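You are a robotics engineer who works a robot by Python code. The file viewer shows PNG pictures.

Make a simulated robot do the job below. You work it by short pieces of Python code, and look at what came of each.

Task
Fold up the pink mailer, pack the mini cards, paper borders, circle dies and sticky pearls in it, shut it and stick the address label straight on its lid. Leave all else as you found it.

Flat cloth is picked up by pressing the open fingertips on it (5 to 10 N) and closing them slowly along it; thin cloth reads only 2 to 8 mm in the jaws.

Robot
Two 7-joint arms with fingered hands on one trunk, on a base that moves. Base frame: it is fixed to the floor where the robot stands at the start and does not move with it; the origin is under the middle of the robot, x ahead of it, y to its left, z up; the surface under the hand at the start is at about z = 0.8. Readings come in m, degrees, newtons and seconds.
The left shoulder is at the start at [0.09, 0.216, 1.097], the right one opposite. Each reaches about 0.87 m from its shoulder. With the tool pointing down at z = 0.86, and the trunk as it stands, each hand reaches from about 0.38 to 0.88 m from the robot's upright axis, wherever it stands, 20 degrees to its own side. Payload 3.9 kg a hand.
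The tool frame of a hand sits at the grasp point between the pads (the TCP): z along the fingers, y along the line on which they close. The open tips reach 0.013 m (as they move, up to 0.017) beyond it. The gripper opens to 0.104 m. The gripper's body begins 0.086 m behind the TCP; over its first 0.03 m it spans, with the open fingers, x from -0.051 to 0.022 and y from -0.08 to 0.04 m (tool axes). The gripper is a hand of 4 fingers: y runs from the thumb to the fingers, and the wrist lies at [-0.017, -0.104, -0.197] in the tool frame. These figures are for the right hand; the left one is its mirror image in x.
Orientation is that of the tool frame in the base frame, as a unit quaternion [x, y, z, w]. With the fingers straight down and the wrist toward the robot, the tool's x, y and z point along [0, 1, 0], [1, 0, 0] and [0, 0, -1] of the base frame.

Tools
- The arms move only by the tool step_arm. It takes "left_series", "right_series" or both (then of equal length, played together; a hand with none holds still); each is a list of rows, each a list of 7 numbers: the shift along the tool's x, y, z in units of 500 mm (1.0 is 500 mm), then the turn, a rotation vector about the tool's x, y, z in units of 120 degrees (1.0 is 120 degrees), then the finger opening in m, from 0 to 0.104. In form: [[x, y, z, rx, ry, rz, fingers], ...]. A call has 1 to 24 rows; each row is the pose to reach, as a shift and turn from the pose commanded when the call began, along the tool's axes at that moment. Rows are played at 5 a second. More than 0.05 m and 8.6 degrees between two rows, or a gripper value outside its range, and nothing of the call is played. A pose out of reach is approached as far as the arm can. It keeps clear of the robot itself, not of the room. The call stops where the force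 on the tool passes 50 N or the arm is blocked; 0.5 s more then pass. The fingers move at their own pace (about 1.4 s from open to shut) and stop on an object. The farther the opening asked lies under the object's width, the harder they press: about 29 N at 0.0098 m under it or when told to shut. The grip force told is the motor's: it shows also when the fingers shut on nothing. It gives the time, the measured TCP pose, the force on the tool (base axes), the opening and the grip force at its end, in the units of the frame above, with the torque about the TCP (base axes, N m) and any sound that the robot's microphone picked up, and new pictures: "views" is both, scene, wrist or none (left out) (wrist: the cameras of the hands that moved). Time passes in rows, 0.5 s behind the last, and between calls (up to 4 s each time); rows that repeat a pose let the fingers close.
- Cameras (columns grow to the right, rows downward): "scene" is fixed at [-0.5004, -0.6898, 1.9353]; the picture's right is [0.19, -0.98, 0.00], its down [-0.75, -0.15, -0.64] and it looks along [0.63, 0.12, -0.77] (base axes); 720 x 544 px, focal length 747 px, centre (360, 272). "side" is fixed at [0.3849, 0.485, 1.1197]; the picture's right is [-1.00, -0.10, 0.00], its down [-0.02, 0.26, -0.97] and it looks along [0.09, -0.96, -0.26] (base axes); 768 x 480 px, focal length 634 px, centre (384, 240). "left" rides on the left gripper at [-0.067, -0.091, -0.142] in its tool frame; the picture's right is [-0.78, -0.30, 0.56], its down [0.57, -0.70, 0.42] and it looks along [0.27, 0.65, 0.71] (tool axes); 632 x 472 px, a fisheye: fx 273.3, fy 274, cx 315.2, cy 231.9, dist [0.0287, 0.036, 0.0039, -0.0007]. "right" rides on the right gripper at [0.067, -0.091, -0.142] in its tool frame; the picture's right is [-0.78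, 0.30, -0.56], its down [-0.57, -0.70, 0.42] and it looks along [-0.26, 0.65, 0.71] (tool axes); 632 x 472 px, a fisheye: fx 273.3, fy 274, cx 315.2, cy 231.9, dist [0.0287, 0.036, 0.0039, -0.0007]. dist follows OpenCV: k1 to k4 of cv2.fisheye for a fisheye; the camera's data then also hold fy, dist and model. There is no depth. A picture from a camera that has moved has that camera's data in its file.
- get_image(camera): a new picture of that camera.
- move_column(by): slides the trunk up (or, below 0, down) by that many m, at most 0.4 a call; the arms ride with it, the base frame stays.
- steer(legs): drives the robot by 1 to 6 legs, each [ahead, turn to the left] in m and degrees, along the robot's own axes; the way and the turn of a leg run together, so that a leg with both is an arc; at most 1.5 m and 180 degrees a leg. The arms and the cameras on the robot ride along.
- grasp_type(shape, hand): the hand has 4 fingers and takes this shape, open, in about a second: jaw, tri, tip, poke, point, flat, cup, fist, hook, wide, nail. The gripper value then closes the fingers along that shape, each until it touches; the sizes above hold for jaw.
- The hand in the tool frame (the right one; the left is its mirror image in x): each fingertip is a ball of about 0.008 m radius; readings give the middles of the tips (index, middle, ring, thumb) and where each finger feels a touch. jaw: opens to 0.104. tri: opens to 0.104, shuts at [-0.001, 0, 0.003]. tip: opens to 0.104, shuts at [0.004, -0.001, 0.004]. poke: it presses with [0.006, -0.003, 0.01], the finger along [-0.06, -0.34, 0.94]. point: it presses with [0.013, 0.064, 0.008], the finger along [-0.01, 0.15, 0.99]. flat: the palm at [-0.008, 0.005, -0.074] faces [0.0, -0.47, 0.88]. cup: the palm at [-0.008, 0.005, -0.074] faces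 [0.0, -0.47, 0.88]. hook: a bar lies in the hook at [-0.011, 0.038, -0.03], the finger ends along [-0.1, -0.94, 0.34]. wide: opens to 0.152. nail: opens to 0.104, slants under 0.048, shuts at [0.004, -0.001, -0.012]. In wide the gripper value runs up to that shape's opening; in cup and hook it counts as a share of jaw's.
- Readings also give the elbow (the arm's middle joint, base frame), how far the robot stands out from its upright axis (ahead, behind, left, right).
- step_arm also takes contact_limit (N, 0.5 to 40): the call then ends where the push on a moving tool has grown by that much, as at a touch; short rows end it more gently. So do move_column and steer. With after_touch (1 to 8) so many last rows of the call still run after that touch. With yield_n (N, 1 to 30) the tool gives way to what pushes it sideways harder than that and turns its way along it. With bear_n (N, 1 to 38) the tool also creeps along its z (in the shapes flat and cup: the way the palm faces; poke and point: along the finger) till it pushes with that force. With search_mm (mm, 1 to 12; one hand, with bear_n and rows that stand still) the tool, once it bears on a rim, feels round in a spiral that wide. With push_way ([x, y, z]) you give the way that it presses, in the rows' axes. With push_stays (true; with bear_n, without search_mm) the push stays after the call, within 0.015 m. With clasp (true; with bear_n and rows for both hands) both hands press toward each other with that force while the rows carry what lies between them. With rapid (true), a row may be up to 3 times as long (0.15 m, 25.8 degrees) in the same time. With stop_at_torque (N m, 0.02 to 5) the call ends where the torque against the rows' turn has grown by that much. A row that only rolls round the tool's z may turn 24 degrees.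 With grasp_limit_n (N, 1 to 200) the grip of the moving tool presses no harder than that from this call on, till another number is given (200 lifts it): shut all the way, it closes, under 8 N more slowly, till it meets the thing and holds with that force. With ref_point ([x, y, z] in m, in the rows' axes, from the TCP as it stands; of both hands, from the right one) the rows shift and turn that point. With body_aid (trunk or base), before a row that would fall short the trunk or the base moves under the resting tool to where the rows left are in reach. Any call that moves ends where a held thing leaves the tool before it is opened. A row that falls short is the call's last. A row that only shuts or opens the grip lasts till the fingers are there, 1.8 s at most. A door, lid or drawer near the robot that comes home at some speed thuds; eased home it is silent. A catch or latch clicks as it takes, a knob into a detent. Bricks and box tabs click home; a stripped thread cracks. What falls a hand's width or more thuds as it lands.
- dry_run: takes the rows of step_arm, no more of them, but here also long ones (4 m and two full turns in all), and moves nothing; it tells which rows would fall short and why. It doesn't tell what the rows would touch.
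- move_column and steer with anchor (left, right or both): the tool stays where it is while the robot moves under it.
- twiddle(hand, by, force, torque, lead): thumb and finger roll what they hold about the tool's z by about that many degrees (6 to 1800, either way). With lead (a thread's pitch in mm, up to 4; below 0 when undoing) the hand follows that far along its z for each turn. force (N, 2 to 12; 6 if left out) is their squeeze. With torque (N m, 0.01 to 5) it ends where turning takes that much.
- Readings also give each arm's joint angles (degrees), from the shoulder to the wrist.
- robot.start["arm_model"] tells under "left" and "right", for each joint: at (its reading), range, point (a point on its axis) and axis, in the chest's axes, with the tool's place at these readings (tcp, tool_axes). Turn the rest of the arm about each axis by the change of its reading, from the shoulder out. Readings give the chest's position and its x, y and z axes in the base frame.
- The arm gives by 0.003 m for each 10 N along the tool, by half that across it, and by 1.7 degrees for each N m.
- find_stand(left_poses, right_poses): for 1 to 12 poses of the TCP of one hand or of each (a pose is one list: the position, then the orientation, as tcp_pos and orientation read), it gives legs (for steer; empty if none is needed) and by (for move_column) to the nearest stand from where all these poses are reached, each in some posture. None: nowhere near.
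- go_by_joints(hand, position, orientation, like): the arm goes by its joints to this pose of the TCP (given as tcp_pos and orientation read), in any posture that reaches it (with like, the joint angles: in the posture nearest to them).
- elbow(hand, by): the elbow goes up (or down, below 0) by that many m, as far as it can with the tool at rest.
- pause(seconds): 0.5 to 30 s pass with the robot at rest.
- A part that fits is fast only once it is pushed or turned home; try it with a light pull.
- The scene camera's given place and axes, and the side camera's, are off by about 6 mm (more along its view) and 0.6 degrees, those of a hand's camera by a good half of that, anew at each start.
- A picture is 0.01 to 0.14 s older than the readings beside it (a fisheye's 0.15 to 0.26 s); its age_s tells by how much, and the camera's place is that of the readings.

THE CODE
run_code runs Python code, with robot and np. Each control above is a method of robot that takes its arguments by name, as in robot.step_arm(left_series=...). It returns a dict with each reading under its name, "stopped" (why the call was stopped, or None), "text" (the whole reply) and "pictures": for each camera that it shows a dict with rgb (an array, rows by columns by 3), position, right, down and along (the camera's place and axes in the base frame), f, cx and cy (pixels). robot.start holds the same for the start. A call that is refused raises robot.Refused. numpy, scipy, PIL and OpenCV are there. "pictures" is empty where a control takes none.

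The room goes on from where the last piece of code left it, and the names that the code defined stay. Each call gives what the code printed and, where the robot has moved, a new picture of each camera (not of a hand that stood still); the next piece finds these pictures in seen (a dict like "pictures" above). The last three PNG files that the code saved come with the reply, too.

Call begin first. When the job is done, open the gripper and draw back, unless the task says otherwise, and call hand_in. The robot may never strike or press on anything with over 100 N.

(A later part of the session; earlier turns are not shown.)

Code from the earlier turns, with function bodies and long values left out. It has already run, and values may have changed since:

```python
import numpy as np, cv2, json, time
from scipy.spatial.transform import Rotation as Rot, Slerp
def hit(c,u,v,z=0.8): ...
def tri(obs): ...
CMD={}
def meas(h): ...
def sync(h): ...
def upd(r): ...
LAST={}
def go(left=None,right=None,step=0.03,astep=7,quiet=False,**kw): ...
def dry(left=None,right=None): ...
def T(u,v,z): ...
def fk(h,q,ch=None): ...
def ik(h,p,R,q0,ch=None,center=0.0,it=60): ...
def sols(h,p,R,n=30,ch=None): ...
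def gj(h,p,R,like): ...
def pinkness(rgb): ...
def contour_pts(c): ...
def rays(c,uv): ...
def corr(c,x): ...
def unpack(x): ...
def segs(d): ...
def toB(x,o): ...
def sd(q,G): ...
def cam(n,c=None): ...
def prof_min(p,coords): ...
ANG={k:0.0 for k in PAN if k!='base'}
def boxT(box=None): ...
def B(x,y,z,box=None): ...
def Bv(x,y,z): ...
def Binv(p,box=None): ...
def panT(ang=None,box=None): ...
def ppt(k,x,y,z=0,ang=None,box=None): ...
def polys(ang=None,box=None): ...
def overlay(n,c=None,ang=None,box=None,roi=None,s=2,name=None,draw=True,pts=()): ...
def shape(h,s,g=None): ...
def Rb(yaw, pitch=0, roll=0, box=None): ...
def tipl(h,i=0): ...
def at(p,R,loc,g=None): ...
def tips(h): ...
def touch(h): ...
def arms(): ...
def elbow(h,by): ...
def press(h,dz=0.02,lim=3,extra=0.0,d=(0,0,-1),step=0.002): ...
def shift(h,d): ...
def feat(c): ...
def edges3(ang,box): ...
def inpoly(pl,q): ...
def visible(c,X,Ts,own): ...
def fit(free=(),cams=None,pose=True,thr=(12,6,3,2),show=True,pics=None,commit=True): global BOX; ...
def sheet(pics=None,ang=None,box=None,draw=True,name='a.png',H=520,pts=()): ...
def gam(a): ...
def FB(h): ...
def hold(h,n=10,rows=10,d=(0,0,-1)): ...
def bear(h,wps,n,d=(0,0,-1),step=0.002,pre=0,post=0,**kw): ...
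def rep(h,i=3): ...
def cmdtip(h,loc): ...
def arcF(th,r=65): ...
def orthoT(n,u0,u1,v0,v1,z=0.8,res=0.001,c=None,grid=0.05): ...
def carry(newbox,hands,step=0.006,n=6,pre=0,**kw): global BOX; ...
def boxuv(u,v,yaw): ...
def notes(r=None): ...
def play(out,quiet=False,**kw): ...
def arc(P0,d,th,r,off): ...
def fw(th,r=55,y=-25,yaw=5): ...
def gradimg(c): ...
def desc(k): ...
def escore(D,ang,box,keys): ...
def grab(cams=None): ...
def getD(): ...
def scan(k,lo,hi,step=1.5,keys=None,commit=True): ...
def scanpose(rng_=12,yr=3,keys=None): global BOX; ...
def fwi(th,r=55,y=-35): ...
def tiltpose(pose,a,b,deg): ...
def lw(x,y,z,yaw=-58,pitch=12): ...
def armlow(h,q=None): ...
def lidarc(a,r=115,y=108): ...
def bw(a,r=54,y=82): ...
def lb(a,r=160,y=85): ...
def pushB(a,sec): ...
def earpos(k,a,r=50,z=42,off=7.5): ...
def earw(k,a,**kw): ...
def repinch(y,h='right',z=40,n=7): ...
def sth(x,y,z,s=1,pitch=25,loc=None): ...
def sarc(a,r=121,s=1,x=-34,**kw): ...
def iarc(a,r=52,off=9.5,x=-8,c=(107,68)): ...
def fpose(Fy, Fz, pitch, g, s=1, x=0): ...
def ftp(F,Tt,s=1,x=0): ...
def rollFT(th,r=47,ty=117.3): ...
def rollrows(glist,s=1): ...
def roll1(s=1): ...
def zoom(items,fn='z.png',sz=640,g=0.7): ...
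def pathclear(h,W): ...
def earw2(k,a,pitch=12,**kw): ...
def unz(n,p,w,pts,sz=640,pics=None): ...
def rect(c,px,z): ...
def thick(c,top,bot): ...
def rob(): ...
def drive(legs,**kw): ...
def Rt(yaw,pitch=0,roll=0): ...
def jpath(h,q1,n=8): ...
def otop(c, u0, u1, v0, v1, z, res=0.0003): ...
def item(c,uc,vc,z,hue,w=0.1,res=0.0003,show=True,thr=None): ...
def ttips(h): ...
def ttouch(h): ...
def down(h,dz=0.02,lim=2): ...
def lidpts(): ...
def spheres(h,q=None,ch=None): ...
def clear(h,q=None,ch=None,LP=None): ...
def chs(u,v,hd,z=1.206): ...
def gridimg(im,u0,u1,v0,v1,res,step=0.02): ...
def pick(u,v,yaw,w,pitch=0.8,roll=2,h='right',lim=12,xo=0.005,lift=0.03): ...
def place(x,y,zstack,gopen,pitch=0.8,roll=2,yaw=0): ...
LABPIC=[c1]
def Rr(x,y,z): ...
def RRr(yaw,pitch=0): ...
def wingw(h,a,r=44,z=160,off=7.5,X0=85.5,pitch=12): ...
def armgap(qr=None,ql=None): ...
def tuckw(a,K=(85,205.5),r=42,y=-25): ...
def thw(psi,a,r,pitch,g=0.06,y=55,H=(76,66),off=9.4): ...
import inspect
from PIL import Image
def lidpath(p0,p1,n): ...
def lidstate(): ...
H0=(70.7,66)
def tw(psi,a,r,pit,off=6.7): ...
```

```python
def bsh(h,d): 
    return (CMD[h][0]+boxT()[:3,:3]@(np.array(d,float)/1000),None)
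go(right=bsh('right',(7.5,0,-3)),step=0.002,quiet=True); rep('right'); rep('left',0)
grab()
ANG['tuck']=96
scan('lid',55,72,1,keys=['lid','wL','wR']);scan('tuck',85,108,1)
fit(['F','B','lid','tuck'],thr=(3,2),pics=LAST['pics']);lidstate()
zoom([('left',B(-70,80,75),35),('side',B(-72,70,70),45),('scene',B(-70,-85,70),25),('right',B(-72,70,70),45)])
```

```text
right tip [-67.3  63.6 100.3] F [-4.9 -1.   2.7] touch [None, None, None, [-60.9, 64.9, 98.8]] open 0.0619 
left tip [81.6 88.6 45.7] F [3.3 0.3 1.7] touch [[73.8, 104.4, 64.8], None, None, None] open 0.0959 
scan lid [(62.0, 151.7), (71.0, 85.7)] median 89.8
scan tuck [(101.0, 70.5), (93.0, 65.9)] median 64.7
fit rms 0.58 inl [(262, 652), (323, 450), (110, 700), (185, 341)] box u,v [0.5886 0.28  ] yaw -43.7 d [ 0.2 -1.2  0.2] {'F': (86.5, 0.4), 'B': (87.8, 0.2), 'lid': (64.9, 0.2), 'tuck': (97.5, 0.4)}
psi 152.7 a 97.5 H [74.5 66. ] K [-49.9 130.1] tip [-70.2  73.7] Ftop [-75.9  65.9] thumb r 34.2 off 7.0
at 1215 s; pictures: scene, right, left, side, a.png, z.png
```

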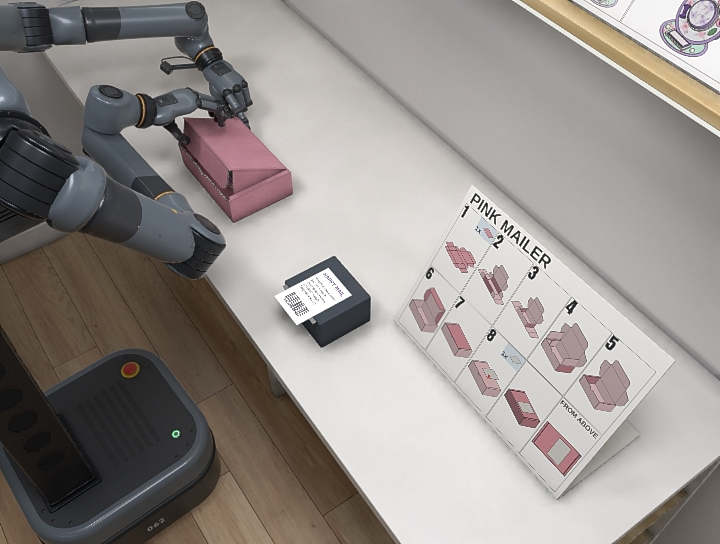

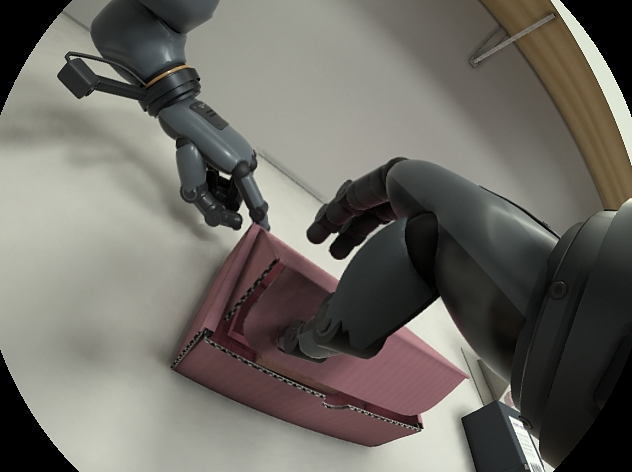

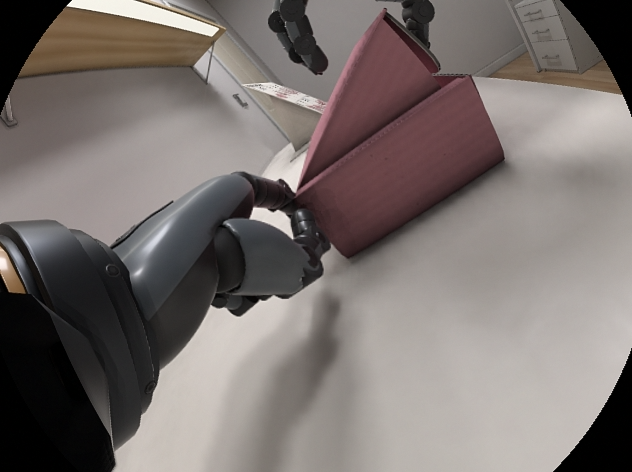

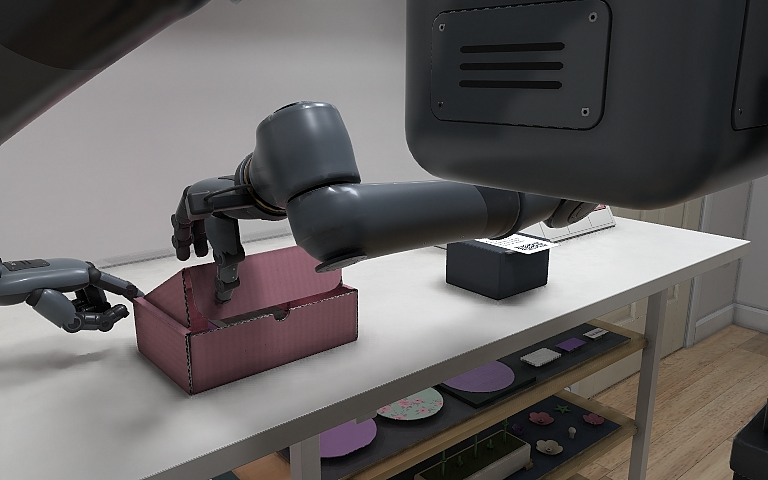

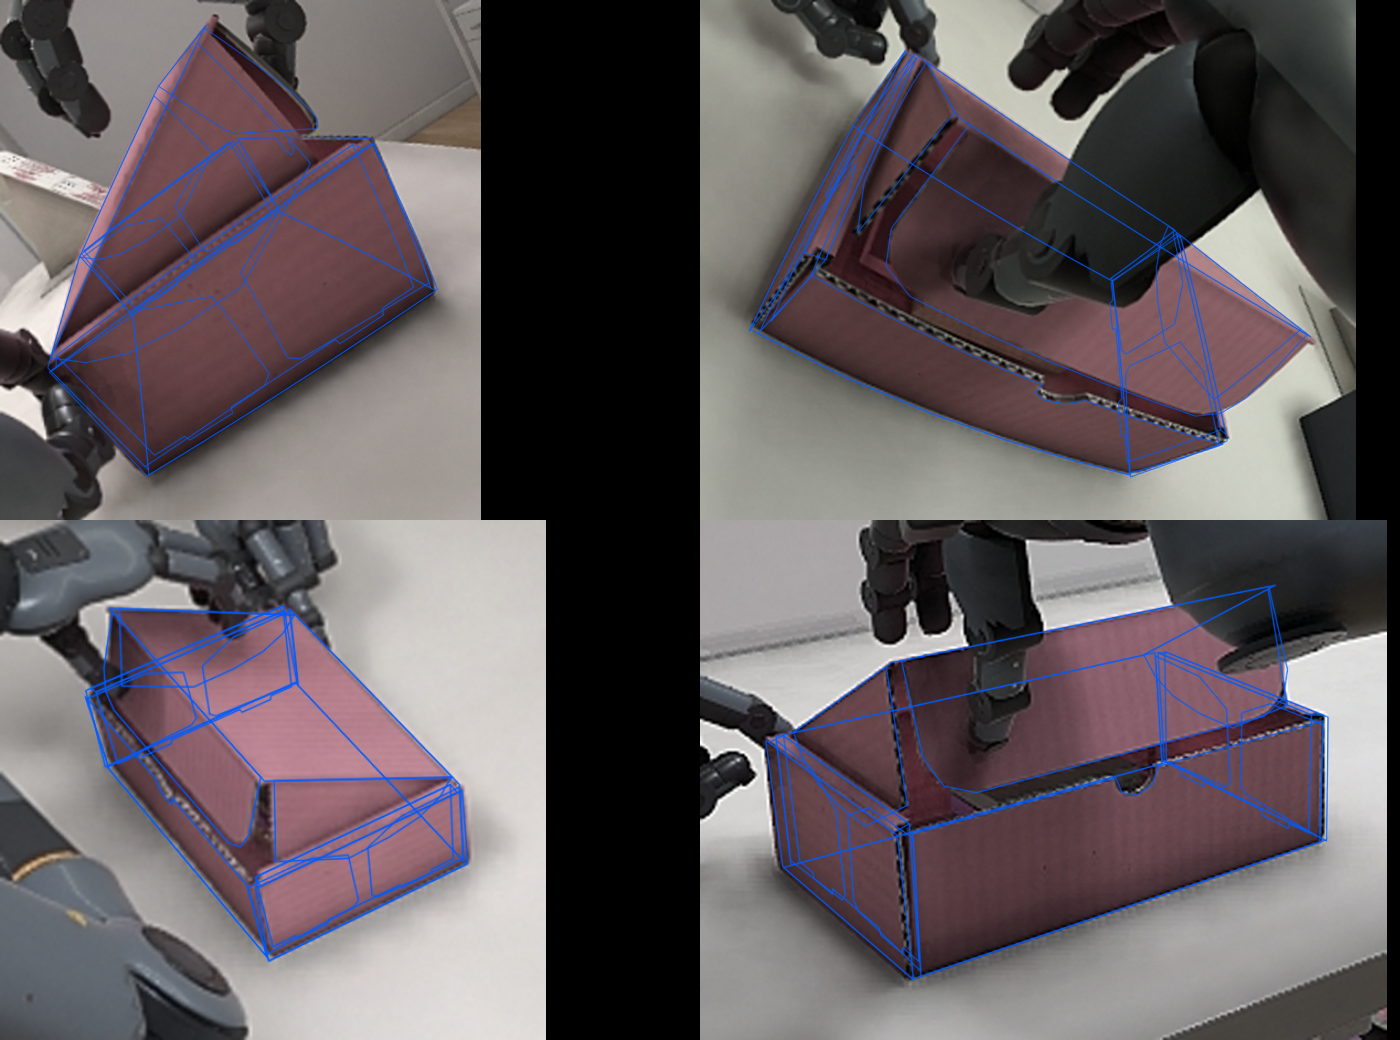

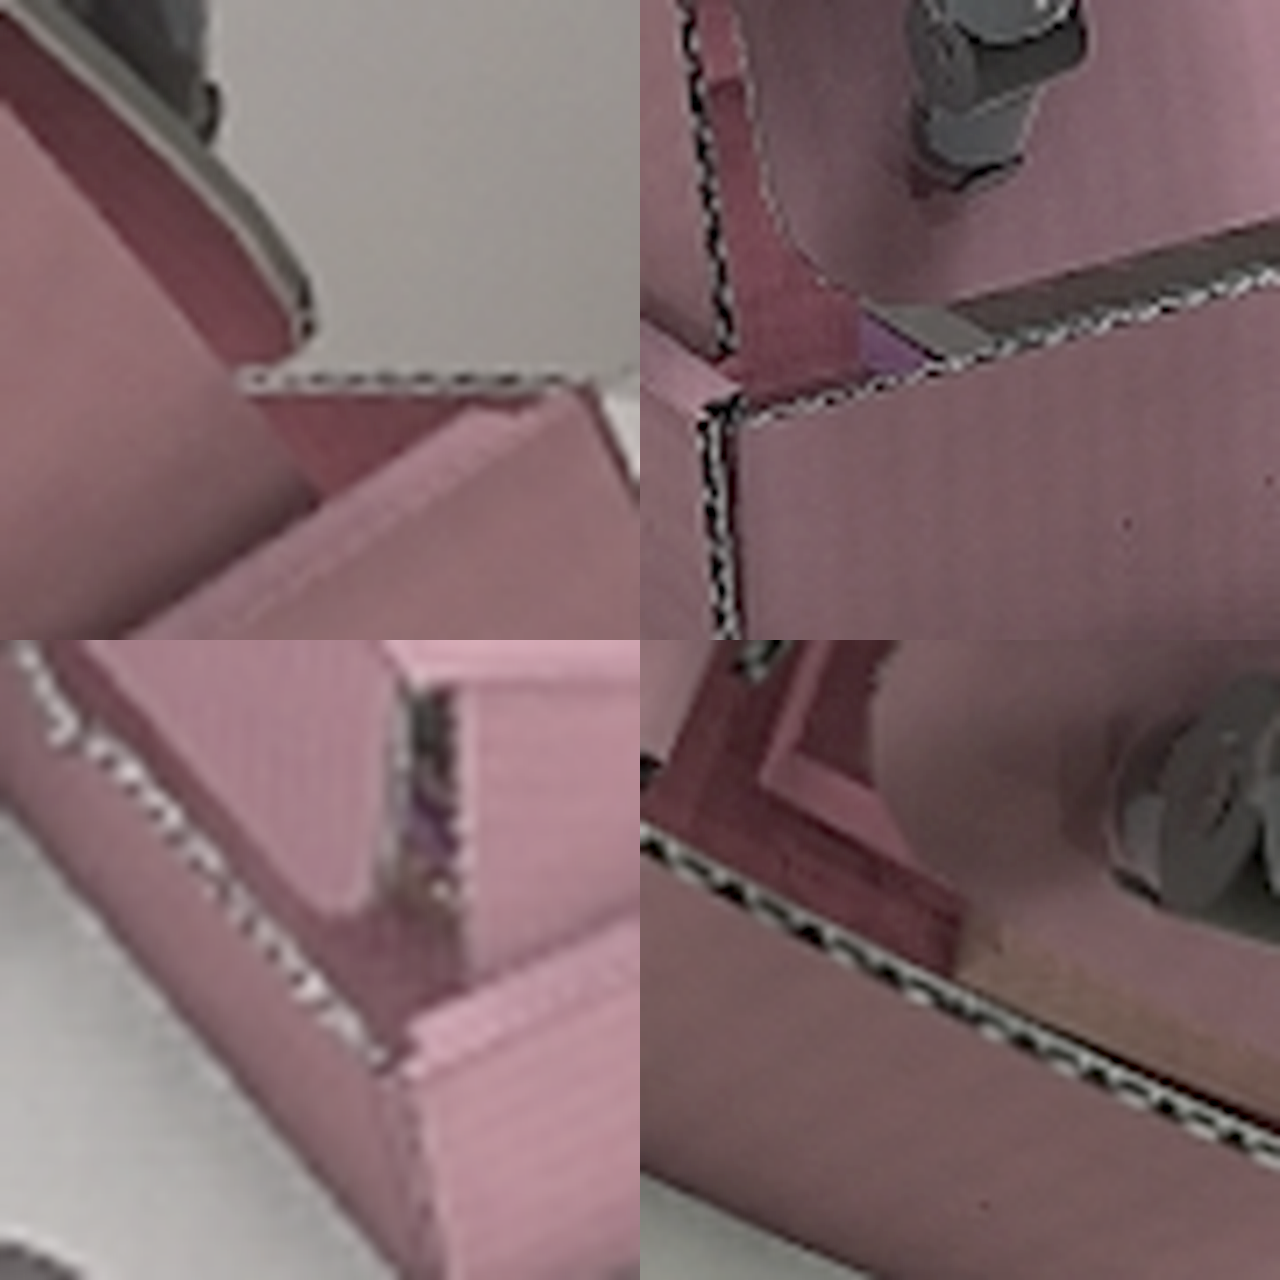

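```python
go(right=[bsh('right',(-1.9,0,-10)),bsh('right',(-3.0,0,-19))],step=0.003,contact_limit=4,quiet=True); rep('right'); rep('left',0)
grab()
ANG['lid']+=7.5
scan('lid',65,80,1,keys=['lid','wL','wR']);scan('tuck',85,108,1)
fit(['F','B','lid','tuck'],thr=(3,2),pics=LAST['pics']);lidstate();print(tips('right'))
```

```text
right tip [-70.2  64.6  80.7] F [-3.3 -1.5  1. ] touch [None, None, None, [-63.8, 64.8, 80.6]] open 0.0615 
left tip [80.9 87.5 46.4] F [ 2.5  0.1 -0.5] touch [[72.9, 104.0, 65.3], None, None, None] open 0.0959 
scan lid [(73.0, 149.7)] median 95.2
scan tuck [(103.0, 62.2), (99.0, 50.9), (93.0, 47.6)] median 47.3
fit rms 0.63 inl [(249, 598), (357, 491), (97, 700), (182, 345)] box u,v [0.5892 0.2819] yaw -44.0 d [ 1.8  0.9 -0.3] {'F': (86.6, 0.3), 'B': (90.6, 0.2), 'lid': (69.8, 0.2), 'tuck': (102.6, 0.5)}
psi 160.4 a 102.6 H [71.3 66. ] K [-60.5 113. ] tip [-67.8  53.5] Ftop [-75.9  65.9] thumb r 33.4 off 6.7
[[ -1.   72.8 110.7]
 [  0.2  51.6 110.6]
 [ -1.8  29.1 114.8]
 [-71.2  62.4  80.7]]
at 1217 s; pictures: scene, right, side, a.png
```

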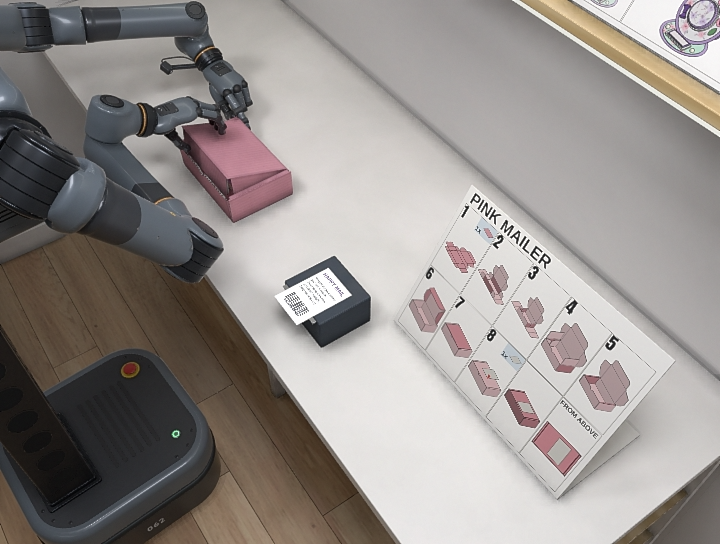

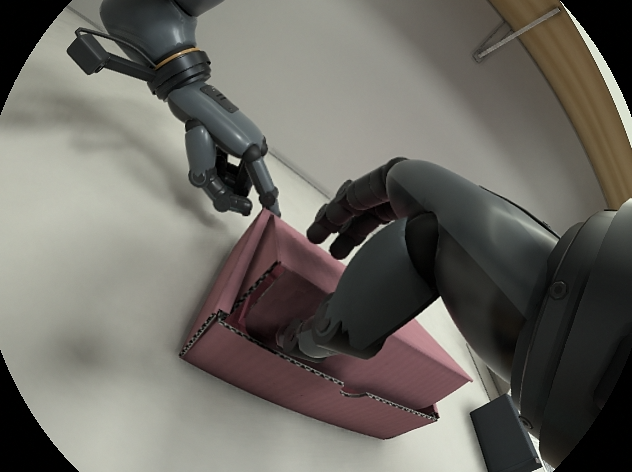

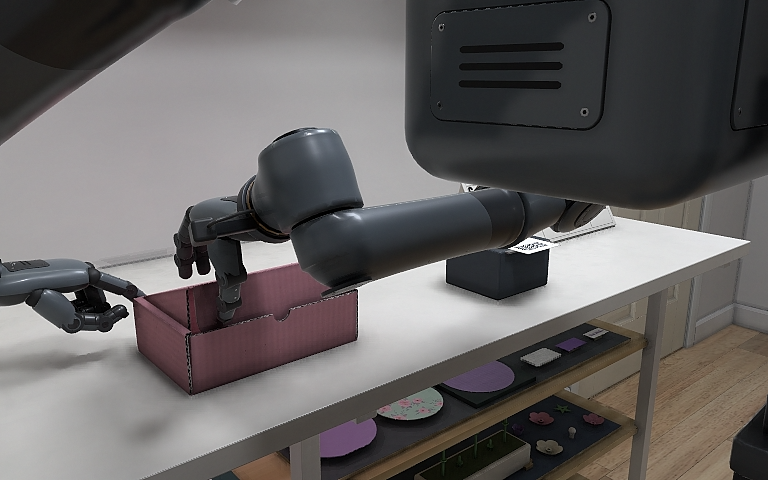

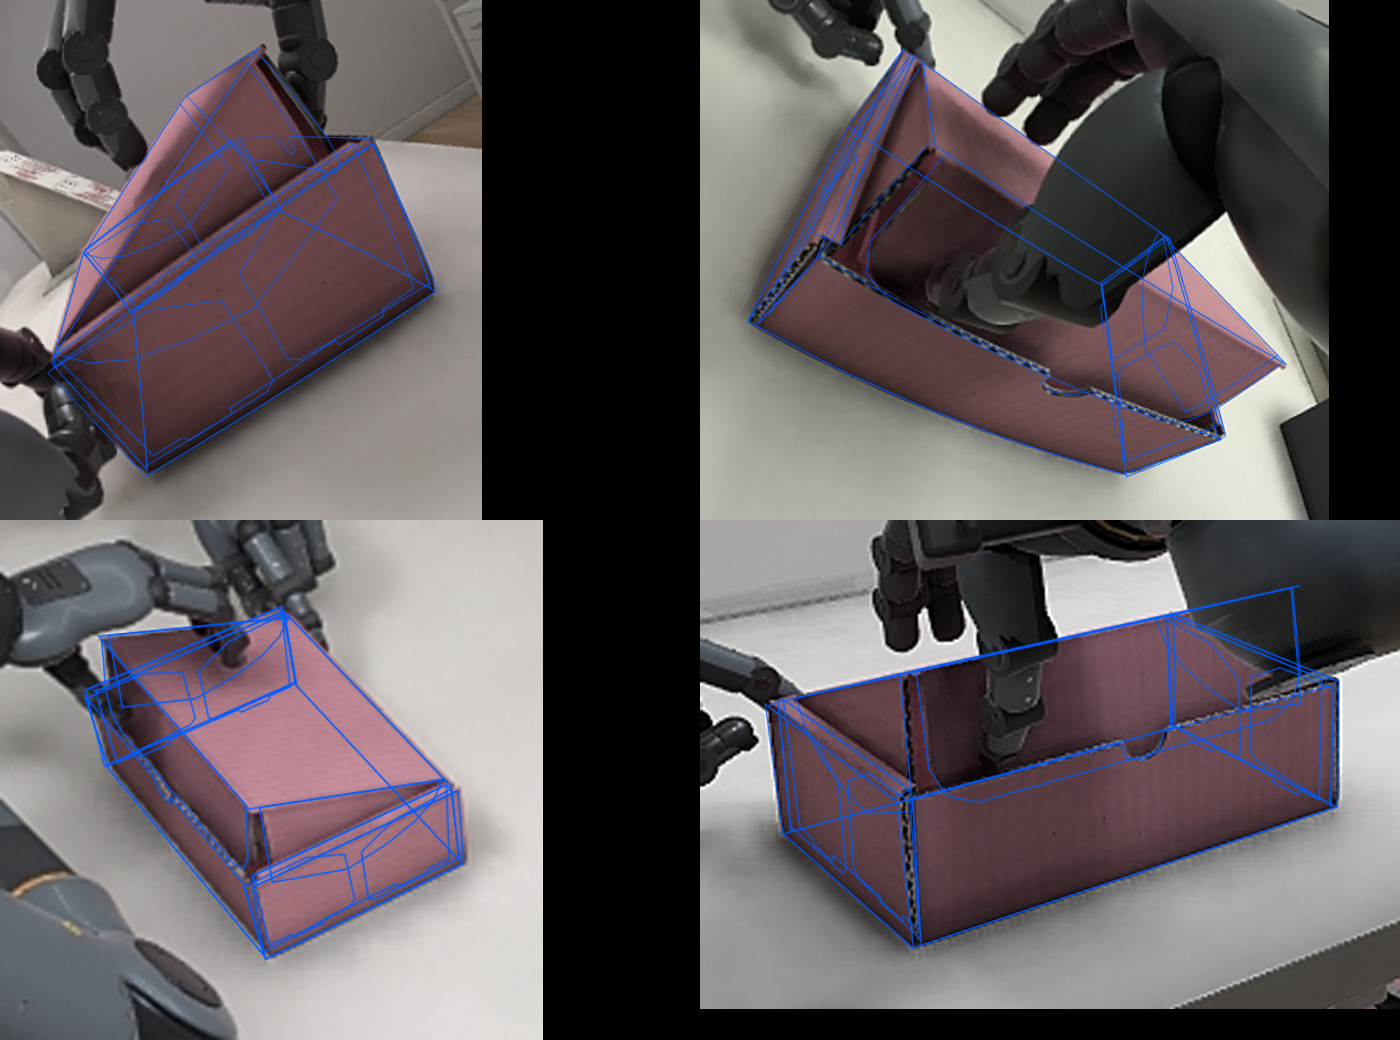

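```python
p,R=CMD['right'];loc=np.array([0,-0.039,0.003]);pt=p+R.apply(loc)+boxT()[:3,:3]@np.array([-0.0025,0,0])
R2=R*Rot.from_euler('x',7.5,degrees=True)
go(right=at(pt,R2,loc,0.06),astep=2,quiet=True);rep('right',0);print(tips('right'))
p,R=CMD['right'];loc=np.array([0,0.039,0.004]);pf=p+R.apply(loc)+np.array([0,0,-0.002])
go(right=at(pf,R,np.array([0,0.039+0.012,0.004]),0.084),step=0.002,quiet=True);rep('right',0);print(tips('right'))
```

```text
right tip [  1.   72.2 100.1] F [-3.1 -0.7  0.9] touch [None, None, None, [-65.2, 63.0, 79.7]] open 0.0596 
[[  1.   72.2 100.1]
 [  2.3  51.   99.9]
 [  0.9  28.5 104.3]
 [-72.3  61.7  79.2]]
right tip [ 1.  73.8 99.2] F [-0.8  0.4  0.6] touch None open 0.0837 
[[  1.   73.8  99.2]
 [  0.9  51.8  99.1]
 [ -0.   29.6 103. ]
 [-95.8  63.4  70.7]]
at 1220 s; pictures: scene, right, left, side
```

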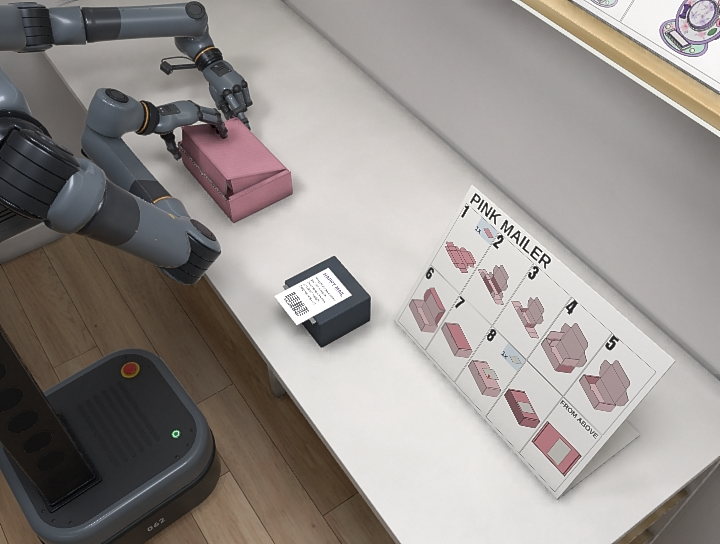

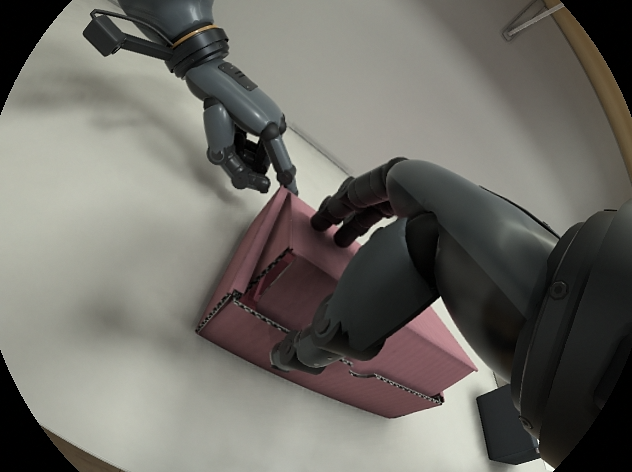

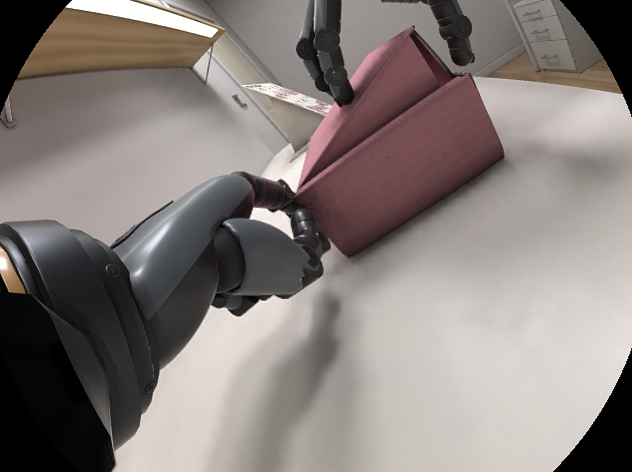

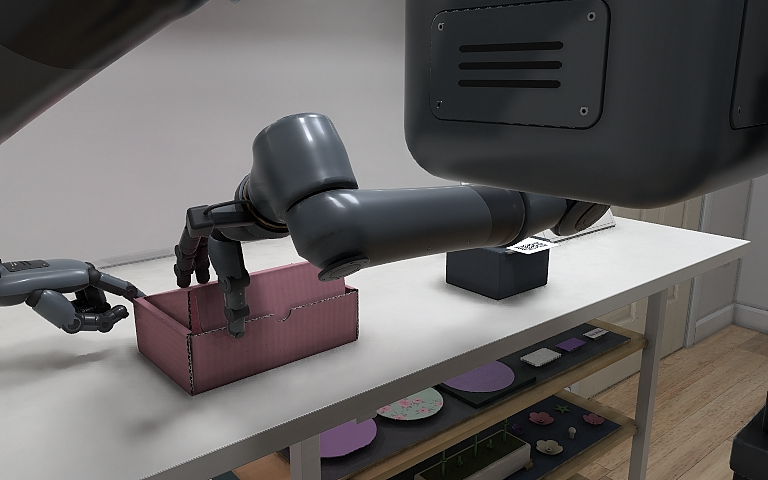

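```python
locm=np.array([-0.011,0.051,0.004]);Rp=Rb(0,12)
def fw(x,y,z,R=None): return at(B(x,y,z),Rp if R is None else R,locm,0.084)
W=[fw(-5,48,112),fw(-25,30,120),fw(-25,30,110),fw(-29,30,92),fw(-30,30,74)]
pathclear('right',W)
go(right=W[:3],step=0.01,quiet=True);rep('right',1)
go(right=W[3:],step=0.003,contact_limit=7,quiet=True);rep('right',1);print(tips('right'));rep('left',0)
```

```text
[33, 16, -75, 112, -14, -100, 85] err 0.000 mg 15 {'disp': 0.102, 'sheet': 0.335, 'box': 0.068, 'table': 0.14, 'wall': 0.519}
[31, 19, -76, 118, -16, -102, 85] err 0.000 mg 13 {'disp': 0.1, 'sheet': 0.332, 'box': 0.086, 'table': 0.173, 'wall': 0.539}
[30, 20, -77, 117, -16, -101, 86] err 0.000 mg 14 {'disp': 0.101, 'sheet': 0.332, 'box': 0.078, 'table': 0.163, 'wall': 0.539}
[29, 20, -78, 115, -17, -99, 87] err 0.000 mg 16 {'disp': 0.102, 'sheet': 0.333, 'box': 0.068, 'table': 0.145, 'wall': 0.543}
[29, 20, -80, 113, -18, -97, 89] err 0.000 mg 18 {'disp': 0.103, 'sheet': 0.334, 'box': 0.058, 'table': 0.127, 'wall': 0.544}
right tip [-25.8  29.5 110.2] F [-1.2  0.2 -0.3] touch None open 0.0837 
right tip [-32.   32.3  73. ] F [-1.4 -1.4  1.4] touch [None, [-29.1, 30.9, 64.5], None, None] open 0.0827 
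[[ -31.2   53.4   73.3]
 [ -32.    32.3   73. ]
 [ -31.5    8.7   77.3]
 [-129.7   42.    53.1]]
left tip [80.  86.1 46.7] F [ 0.6  0.5 -0.4] touch [[70.1, 105.2, 67.0], None, None, None] open 0.0
at 1225 s; pictures: scene, right, side
```

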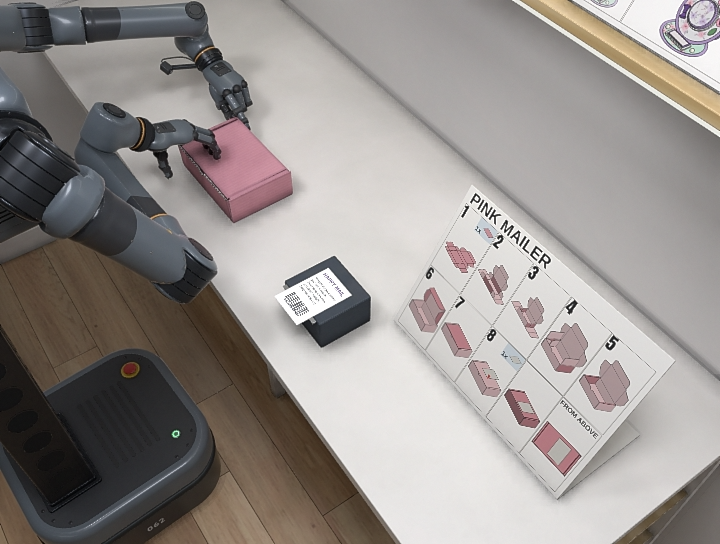

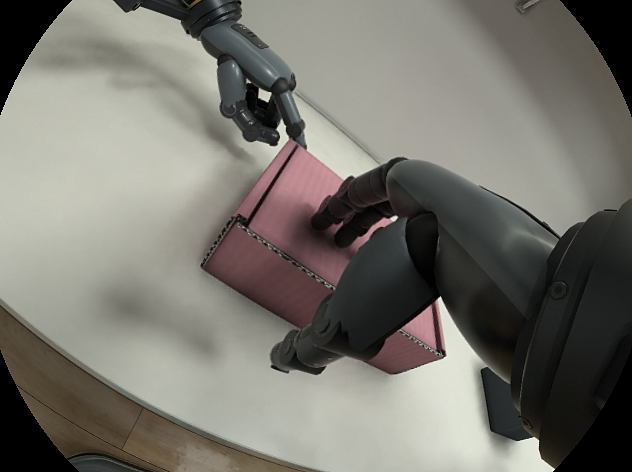

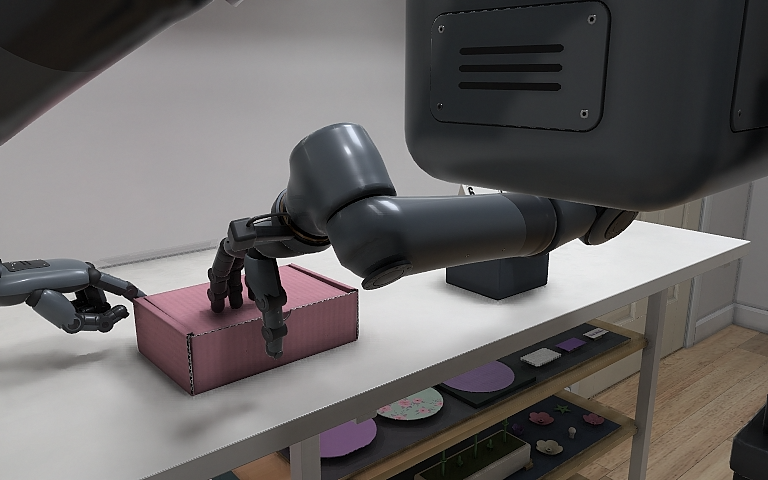

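```python
go(right=bsh('right',(0,0,-3.5)),step=0.001,contact_limit=4,quiet=True);rep('right',1)
r=upd(robot.pause(seconds=10));LAST['r']=r;rep('right',1)
sync('right')
go(right=[bsh('right',(0,0,12)),bsh('right',(0,0,60))],step=0.006,quiet=True);rep('right',1)
sync('left')
go(left=[bsh('left',(12,4,0)),bsh('left',(20,40,20))],step=0.01,quiet=True);rep('left',0)
upd(robot.pause(seconds=3))
grab()
ANG['lid']=180-ANG['B'];ANG['tuck']=88
scan('lid',80,96,1,keys=['lid'])
fit(['F','B','lid'],thr=(3,2),pics=LAST['pics']);lidstate()
```

```text
right tip [-32.1  31.   73.5] F [-0.4  0.1  2.3] touch [None, [-29.0, 30.2, 64.6], None, None] open 0.0834 stopped in row 4 (right hand): the force on the tool changed by as much as was asked; the commanded pose now lies on the row's line, as far along as the tool got
right tip [-31.9  31.1  73.3] F [-0.3 -0.8  2.8] touch [None, [-27.8, 30.1, 64.2], None, None] open 0.0831 
right tip [-32.1  28.4 132.5] F [-0.3  0.2  0.1] touch None open 0.0834 
left tip [102.7 126.4  65. ] F [-0.5 -0.2  0.2] touch None open 0.0958 
scan lid [(90.0, 97.2)] median 70.0
fit rms 0.71 inl [(223, 534), (281, 367), (128, 700), (293, 466)] box u,v [0.5878 0.2797] yaw -43.0 d [-2.6 -0.5  1. ] {'F': (87.9, 0.2), 'B': (88.4, 0.2), 'lid': (94.1, 0.3)}
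psi 182.5 a 88.0 H [73.8 66. ] K [-66.   59.8] tip [-65.5  -0.2] Ftop [-74.4  66. ] thumb r -53.4 off 61.7
at 1244 s; pictures: scene, right, left, side, a.png
```

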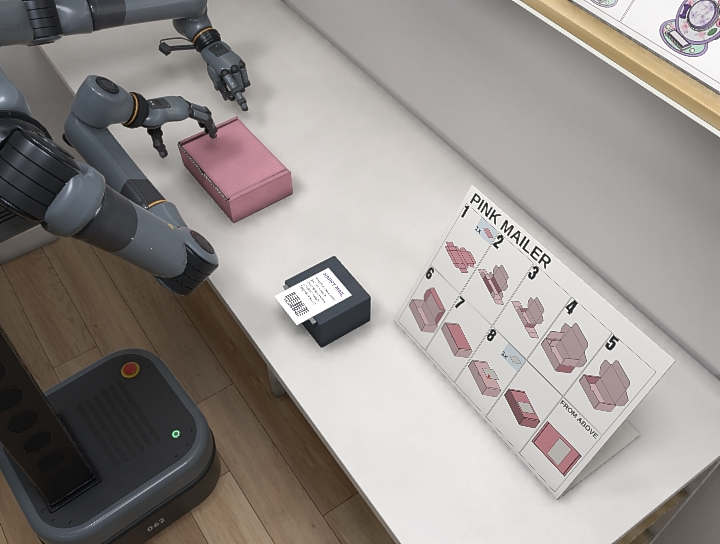

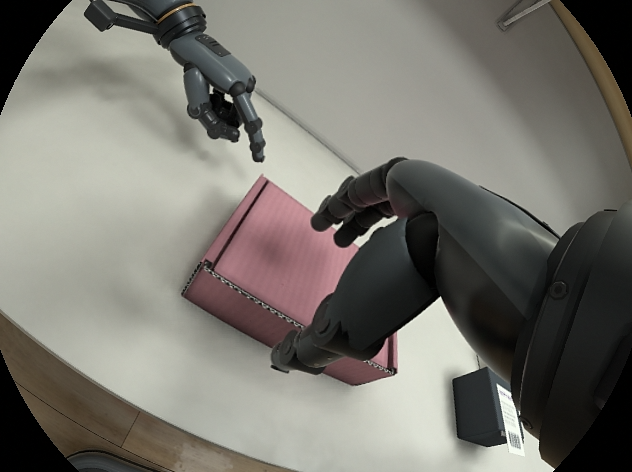

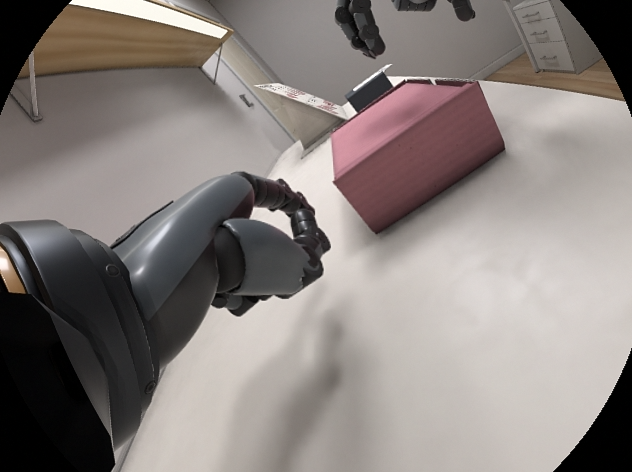

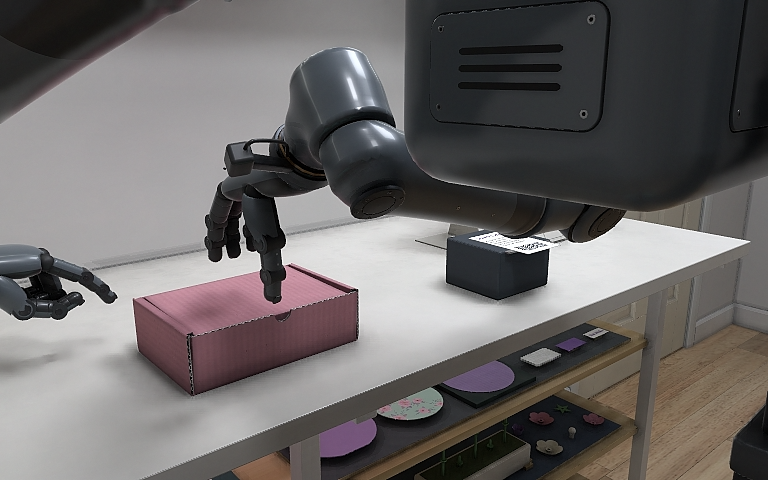

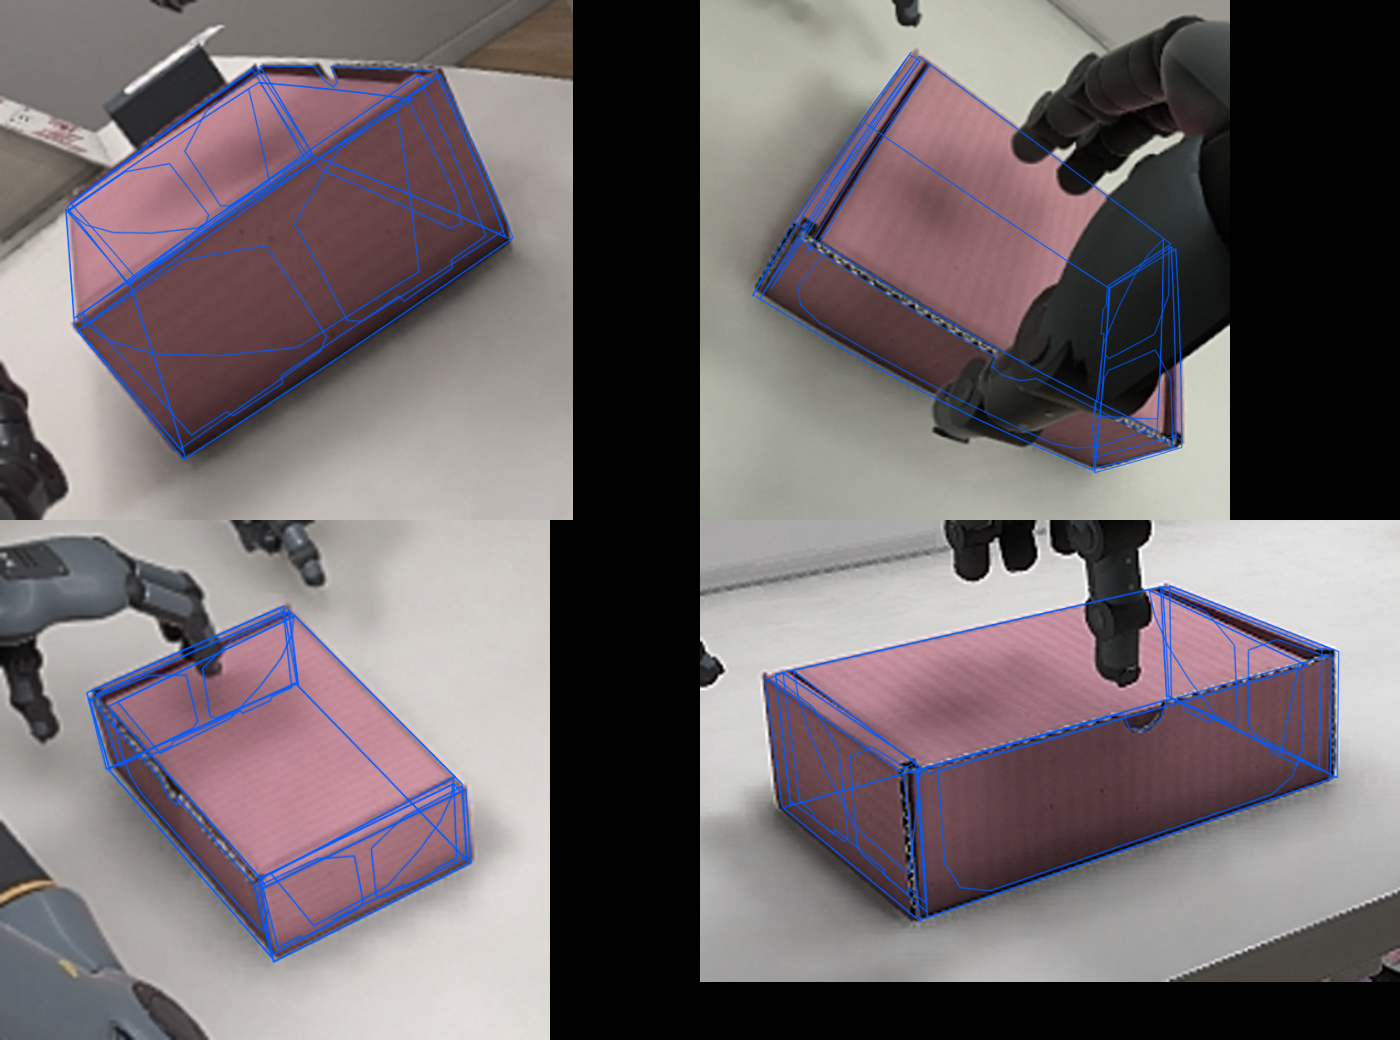

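```python
print(type(LABPIC), list(LABPIC.keys()) if isinstance(LABPIC,dict) else len(LABPIC))
zoom([('side',T(0.53,-0.13,0.86),65),('scene',T(0.53,-0.13,0.86),60),('left',T(0.53,-0.13,0.86),35),('right',T(0.53,-0.13,0.86),50)],g=0.8)
L=LABPIC if isinstance(LABPIC,list) else ([LABPIC] if 'rgb' in LABPIC else list(LABPIC.values()))
ims=[l['rgb'] if 'rgb' in l else l['right']['rgb'] for l in L]
Image.fromarray(np.hstack(ims[:3])).save('lp.png')
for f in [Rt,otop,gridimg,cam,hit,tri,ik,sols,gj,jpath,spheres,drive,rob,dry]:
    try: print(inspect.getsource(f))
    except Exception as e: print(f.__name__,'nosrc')
```

```text
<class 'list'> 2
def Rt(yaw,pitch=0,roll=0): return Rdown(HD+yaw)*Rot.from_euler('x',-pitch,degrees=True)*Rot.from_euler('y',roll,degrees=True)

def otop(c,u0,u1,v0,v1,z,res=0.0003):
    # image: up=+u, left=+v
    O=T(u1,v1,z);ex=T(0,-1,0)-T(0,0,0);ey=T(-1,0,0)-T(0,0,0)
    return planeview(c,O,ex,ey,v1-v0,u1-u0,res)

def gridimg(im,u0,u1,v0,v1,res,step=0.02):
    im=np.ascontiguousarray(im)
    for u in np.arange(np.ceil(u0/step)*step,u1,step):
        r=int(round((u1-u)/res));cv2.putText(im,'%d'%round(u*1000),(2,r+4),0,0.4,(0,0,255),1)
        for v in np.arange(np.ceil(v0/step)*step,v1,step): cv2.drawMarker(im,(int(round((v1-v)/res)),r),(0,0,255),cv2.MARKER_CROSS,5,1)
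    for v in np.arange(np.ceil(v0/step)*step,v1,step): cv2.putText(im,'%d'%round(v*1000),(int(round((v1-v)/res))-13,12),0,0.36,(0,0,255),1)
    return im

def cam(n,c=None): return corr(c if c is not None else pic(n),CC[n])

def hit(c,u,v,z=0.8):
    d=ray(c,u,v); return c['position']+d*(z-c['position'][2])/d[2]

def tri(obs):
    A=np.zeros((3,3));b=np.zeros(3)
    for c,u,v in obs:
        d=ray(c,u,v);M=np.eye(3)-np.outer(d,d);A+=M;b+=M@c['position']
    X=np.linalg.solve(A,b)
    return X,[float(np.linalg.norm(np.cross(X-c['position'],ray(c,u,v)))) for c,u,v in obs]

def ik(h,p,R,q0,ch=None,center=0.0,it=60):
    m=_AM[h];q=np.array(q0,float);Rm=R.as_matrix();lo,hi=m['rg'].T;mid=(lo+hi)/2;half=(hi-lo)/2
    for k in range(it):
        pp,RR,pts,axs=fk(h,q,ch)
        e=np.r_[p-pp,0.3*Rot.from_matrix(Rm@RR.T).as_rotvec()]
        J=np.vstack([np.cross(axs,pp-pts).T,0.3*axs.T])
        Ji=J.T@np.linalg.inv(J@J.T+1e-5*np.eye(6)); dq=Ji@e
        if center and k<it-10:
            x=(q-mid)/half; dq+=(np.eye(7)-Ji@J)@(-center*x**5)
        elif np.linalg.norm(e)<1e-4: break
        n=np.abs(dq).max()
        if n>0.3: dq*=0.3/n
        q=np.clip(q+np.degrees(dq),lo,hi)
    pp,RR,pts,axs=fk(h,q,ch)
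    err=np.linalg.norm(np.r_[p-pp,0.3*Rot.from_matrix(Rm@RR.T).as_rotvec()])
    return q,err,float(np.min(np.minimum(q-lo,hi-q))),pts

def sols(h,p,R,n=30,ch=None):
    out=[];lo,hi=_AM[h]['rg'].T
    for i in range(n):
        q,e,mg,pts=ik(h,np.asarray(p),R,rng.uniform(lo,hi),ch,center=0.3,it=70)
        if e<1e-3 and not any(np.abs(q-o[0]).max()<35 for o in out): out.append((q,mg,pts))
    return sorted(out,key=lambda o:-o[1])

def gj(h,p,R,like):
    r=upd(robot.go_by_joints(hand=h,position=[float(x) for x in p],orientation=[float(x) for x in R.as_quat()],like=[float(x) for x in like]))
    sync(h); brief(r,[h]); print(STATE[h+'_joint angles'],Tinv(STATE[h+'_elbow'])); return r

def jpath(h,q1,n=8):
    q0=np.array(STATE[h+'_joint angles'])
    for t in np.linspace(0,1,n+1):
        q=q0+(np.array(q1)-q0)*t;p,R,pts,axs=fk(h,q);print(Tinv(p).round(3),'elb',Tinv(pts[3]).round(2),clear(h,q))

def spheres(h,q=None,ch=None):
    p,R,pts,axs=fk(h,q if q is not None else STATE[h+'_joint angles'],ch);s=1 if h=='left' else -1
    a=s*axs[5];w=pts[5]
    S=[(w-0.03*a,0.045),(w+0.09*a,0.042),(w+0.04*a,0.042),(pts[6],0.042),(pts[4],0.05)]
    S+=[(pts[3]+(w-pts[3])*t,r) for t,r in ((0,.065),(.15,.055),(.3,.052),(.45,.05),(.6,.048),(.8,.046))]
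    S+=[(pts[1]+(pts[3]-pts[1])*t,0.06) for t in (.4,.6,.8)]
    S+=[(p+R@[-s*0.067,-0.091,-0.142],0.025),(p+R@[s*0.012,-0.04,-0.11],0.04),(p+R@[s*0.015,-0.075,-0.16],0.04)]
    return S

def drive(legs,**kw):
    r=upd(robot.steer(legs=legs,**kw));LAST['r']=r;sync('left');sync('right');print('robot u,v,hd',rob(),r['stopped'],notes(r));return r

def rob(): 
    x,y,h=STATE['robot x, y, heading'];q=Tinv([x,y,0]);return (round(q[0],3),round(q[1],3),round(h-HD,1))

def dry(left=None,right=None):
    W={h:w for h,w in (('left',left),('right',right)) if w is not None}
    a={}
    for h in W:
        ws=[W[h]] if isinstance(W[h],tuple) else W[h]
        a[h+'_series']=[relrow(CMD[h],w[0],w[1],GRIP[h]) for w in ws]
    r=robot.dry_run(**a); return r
at 1244 s; pictures: z.png, lp.png
```

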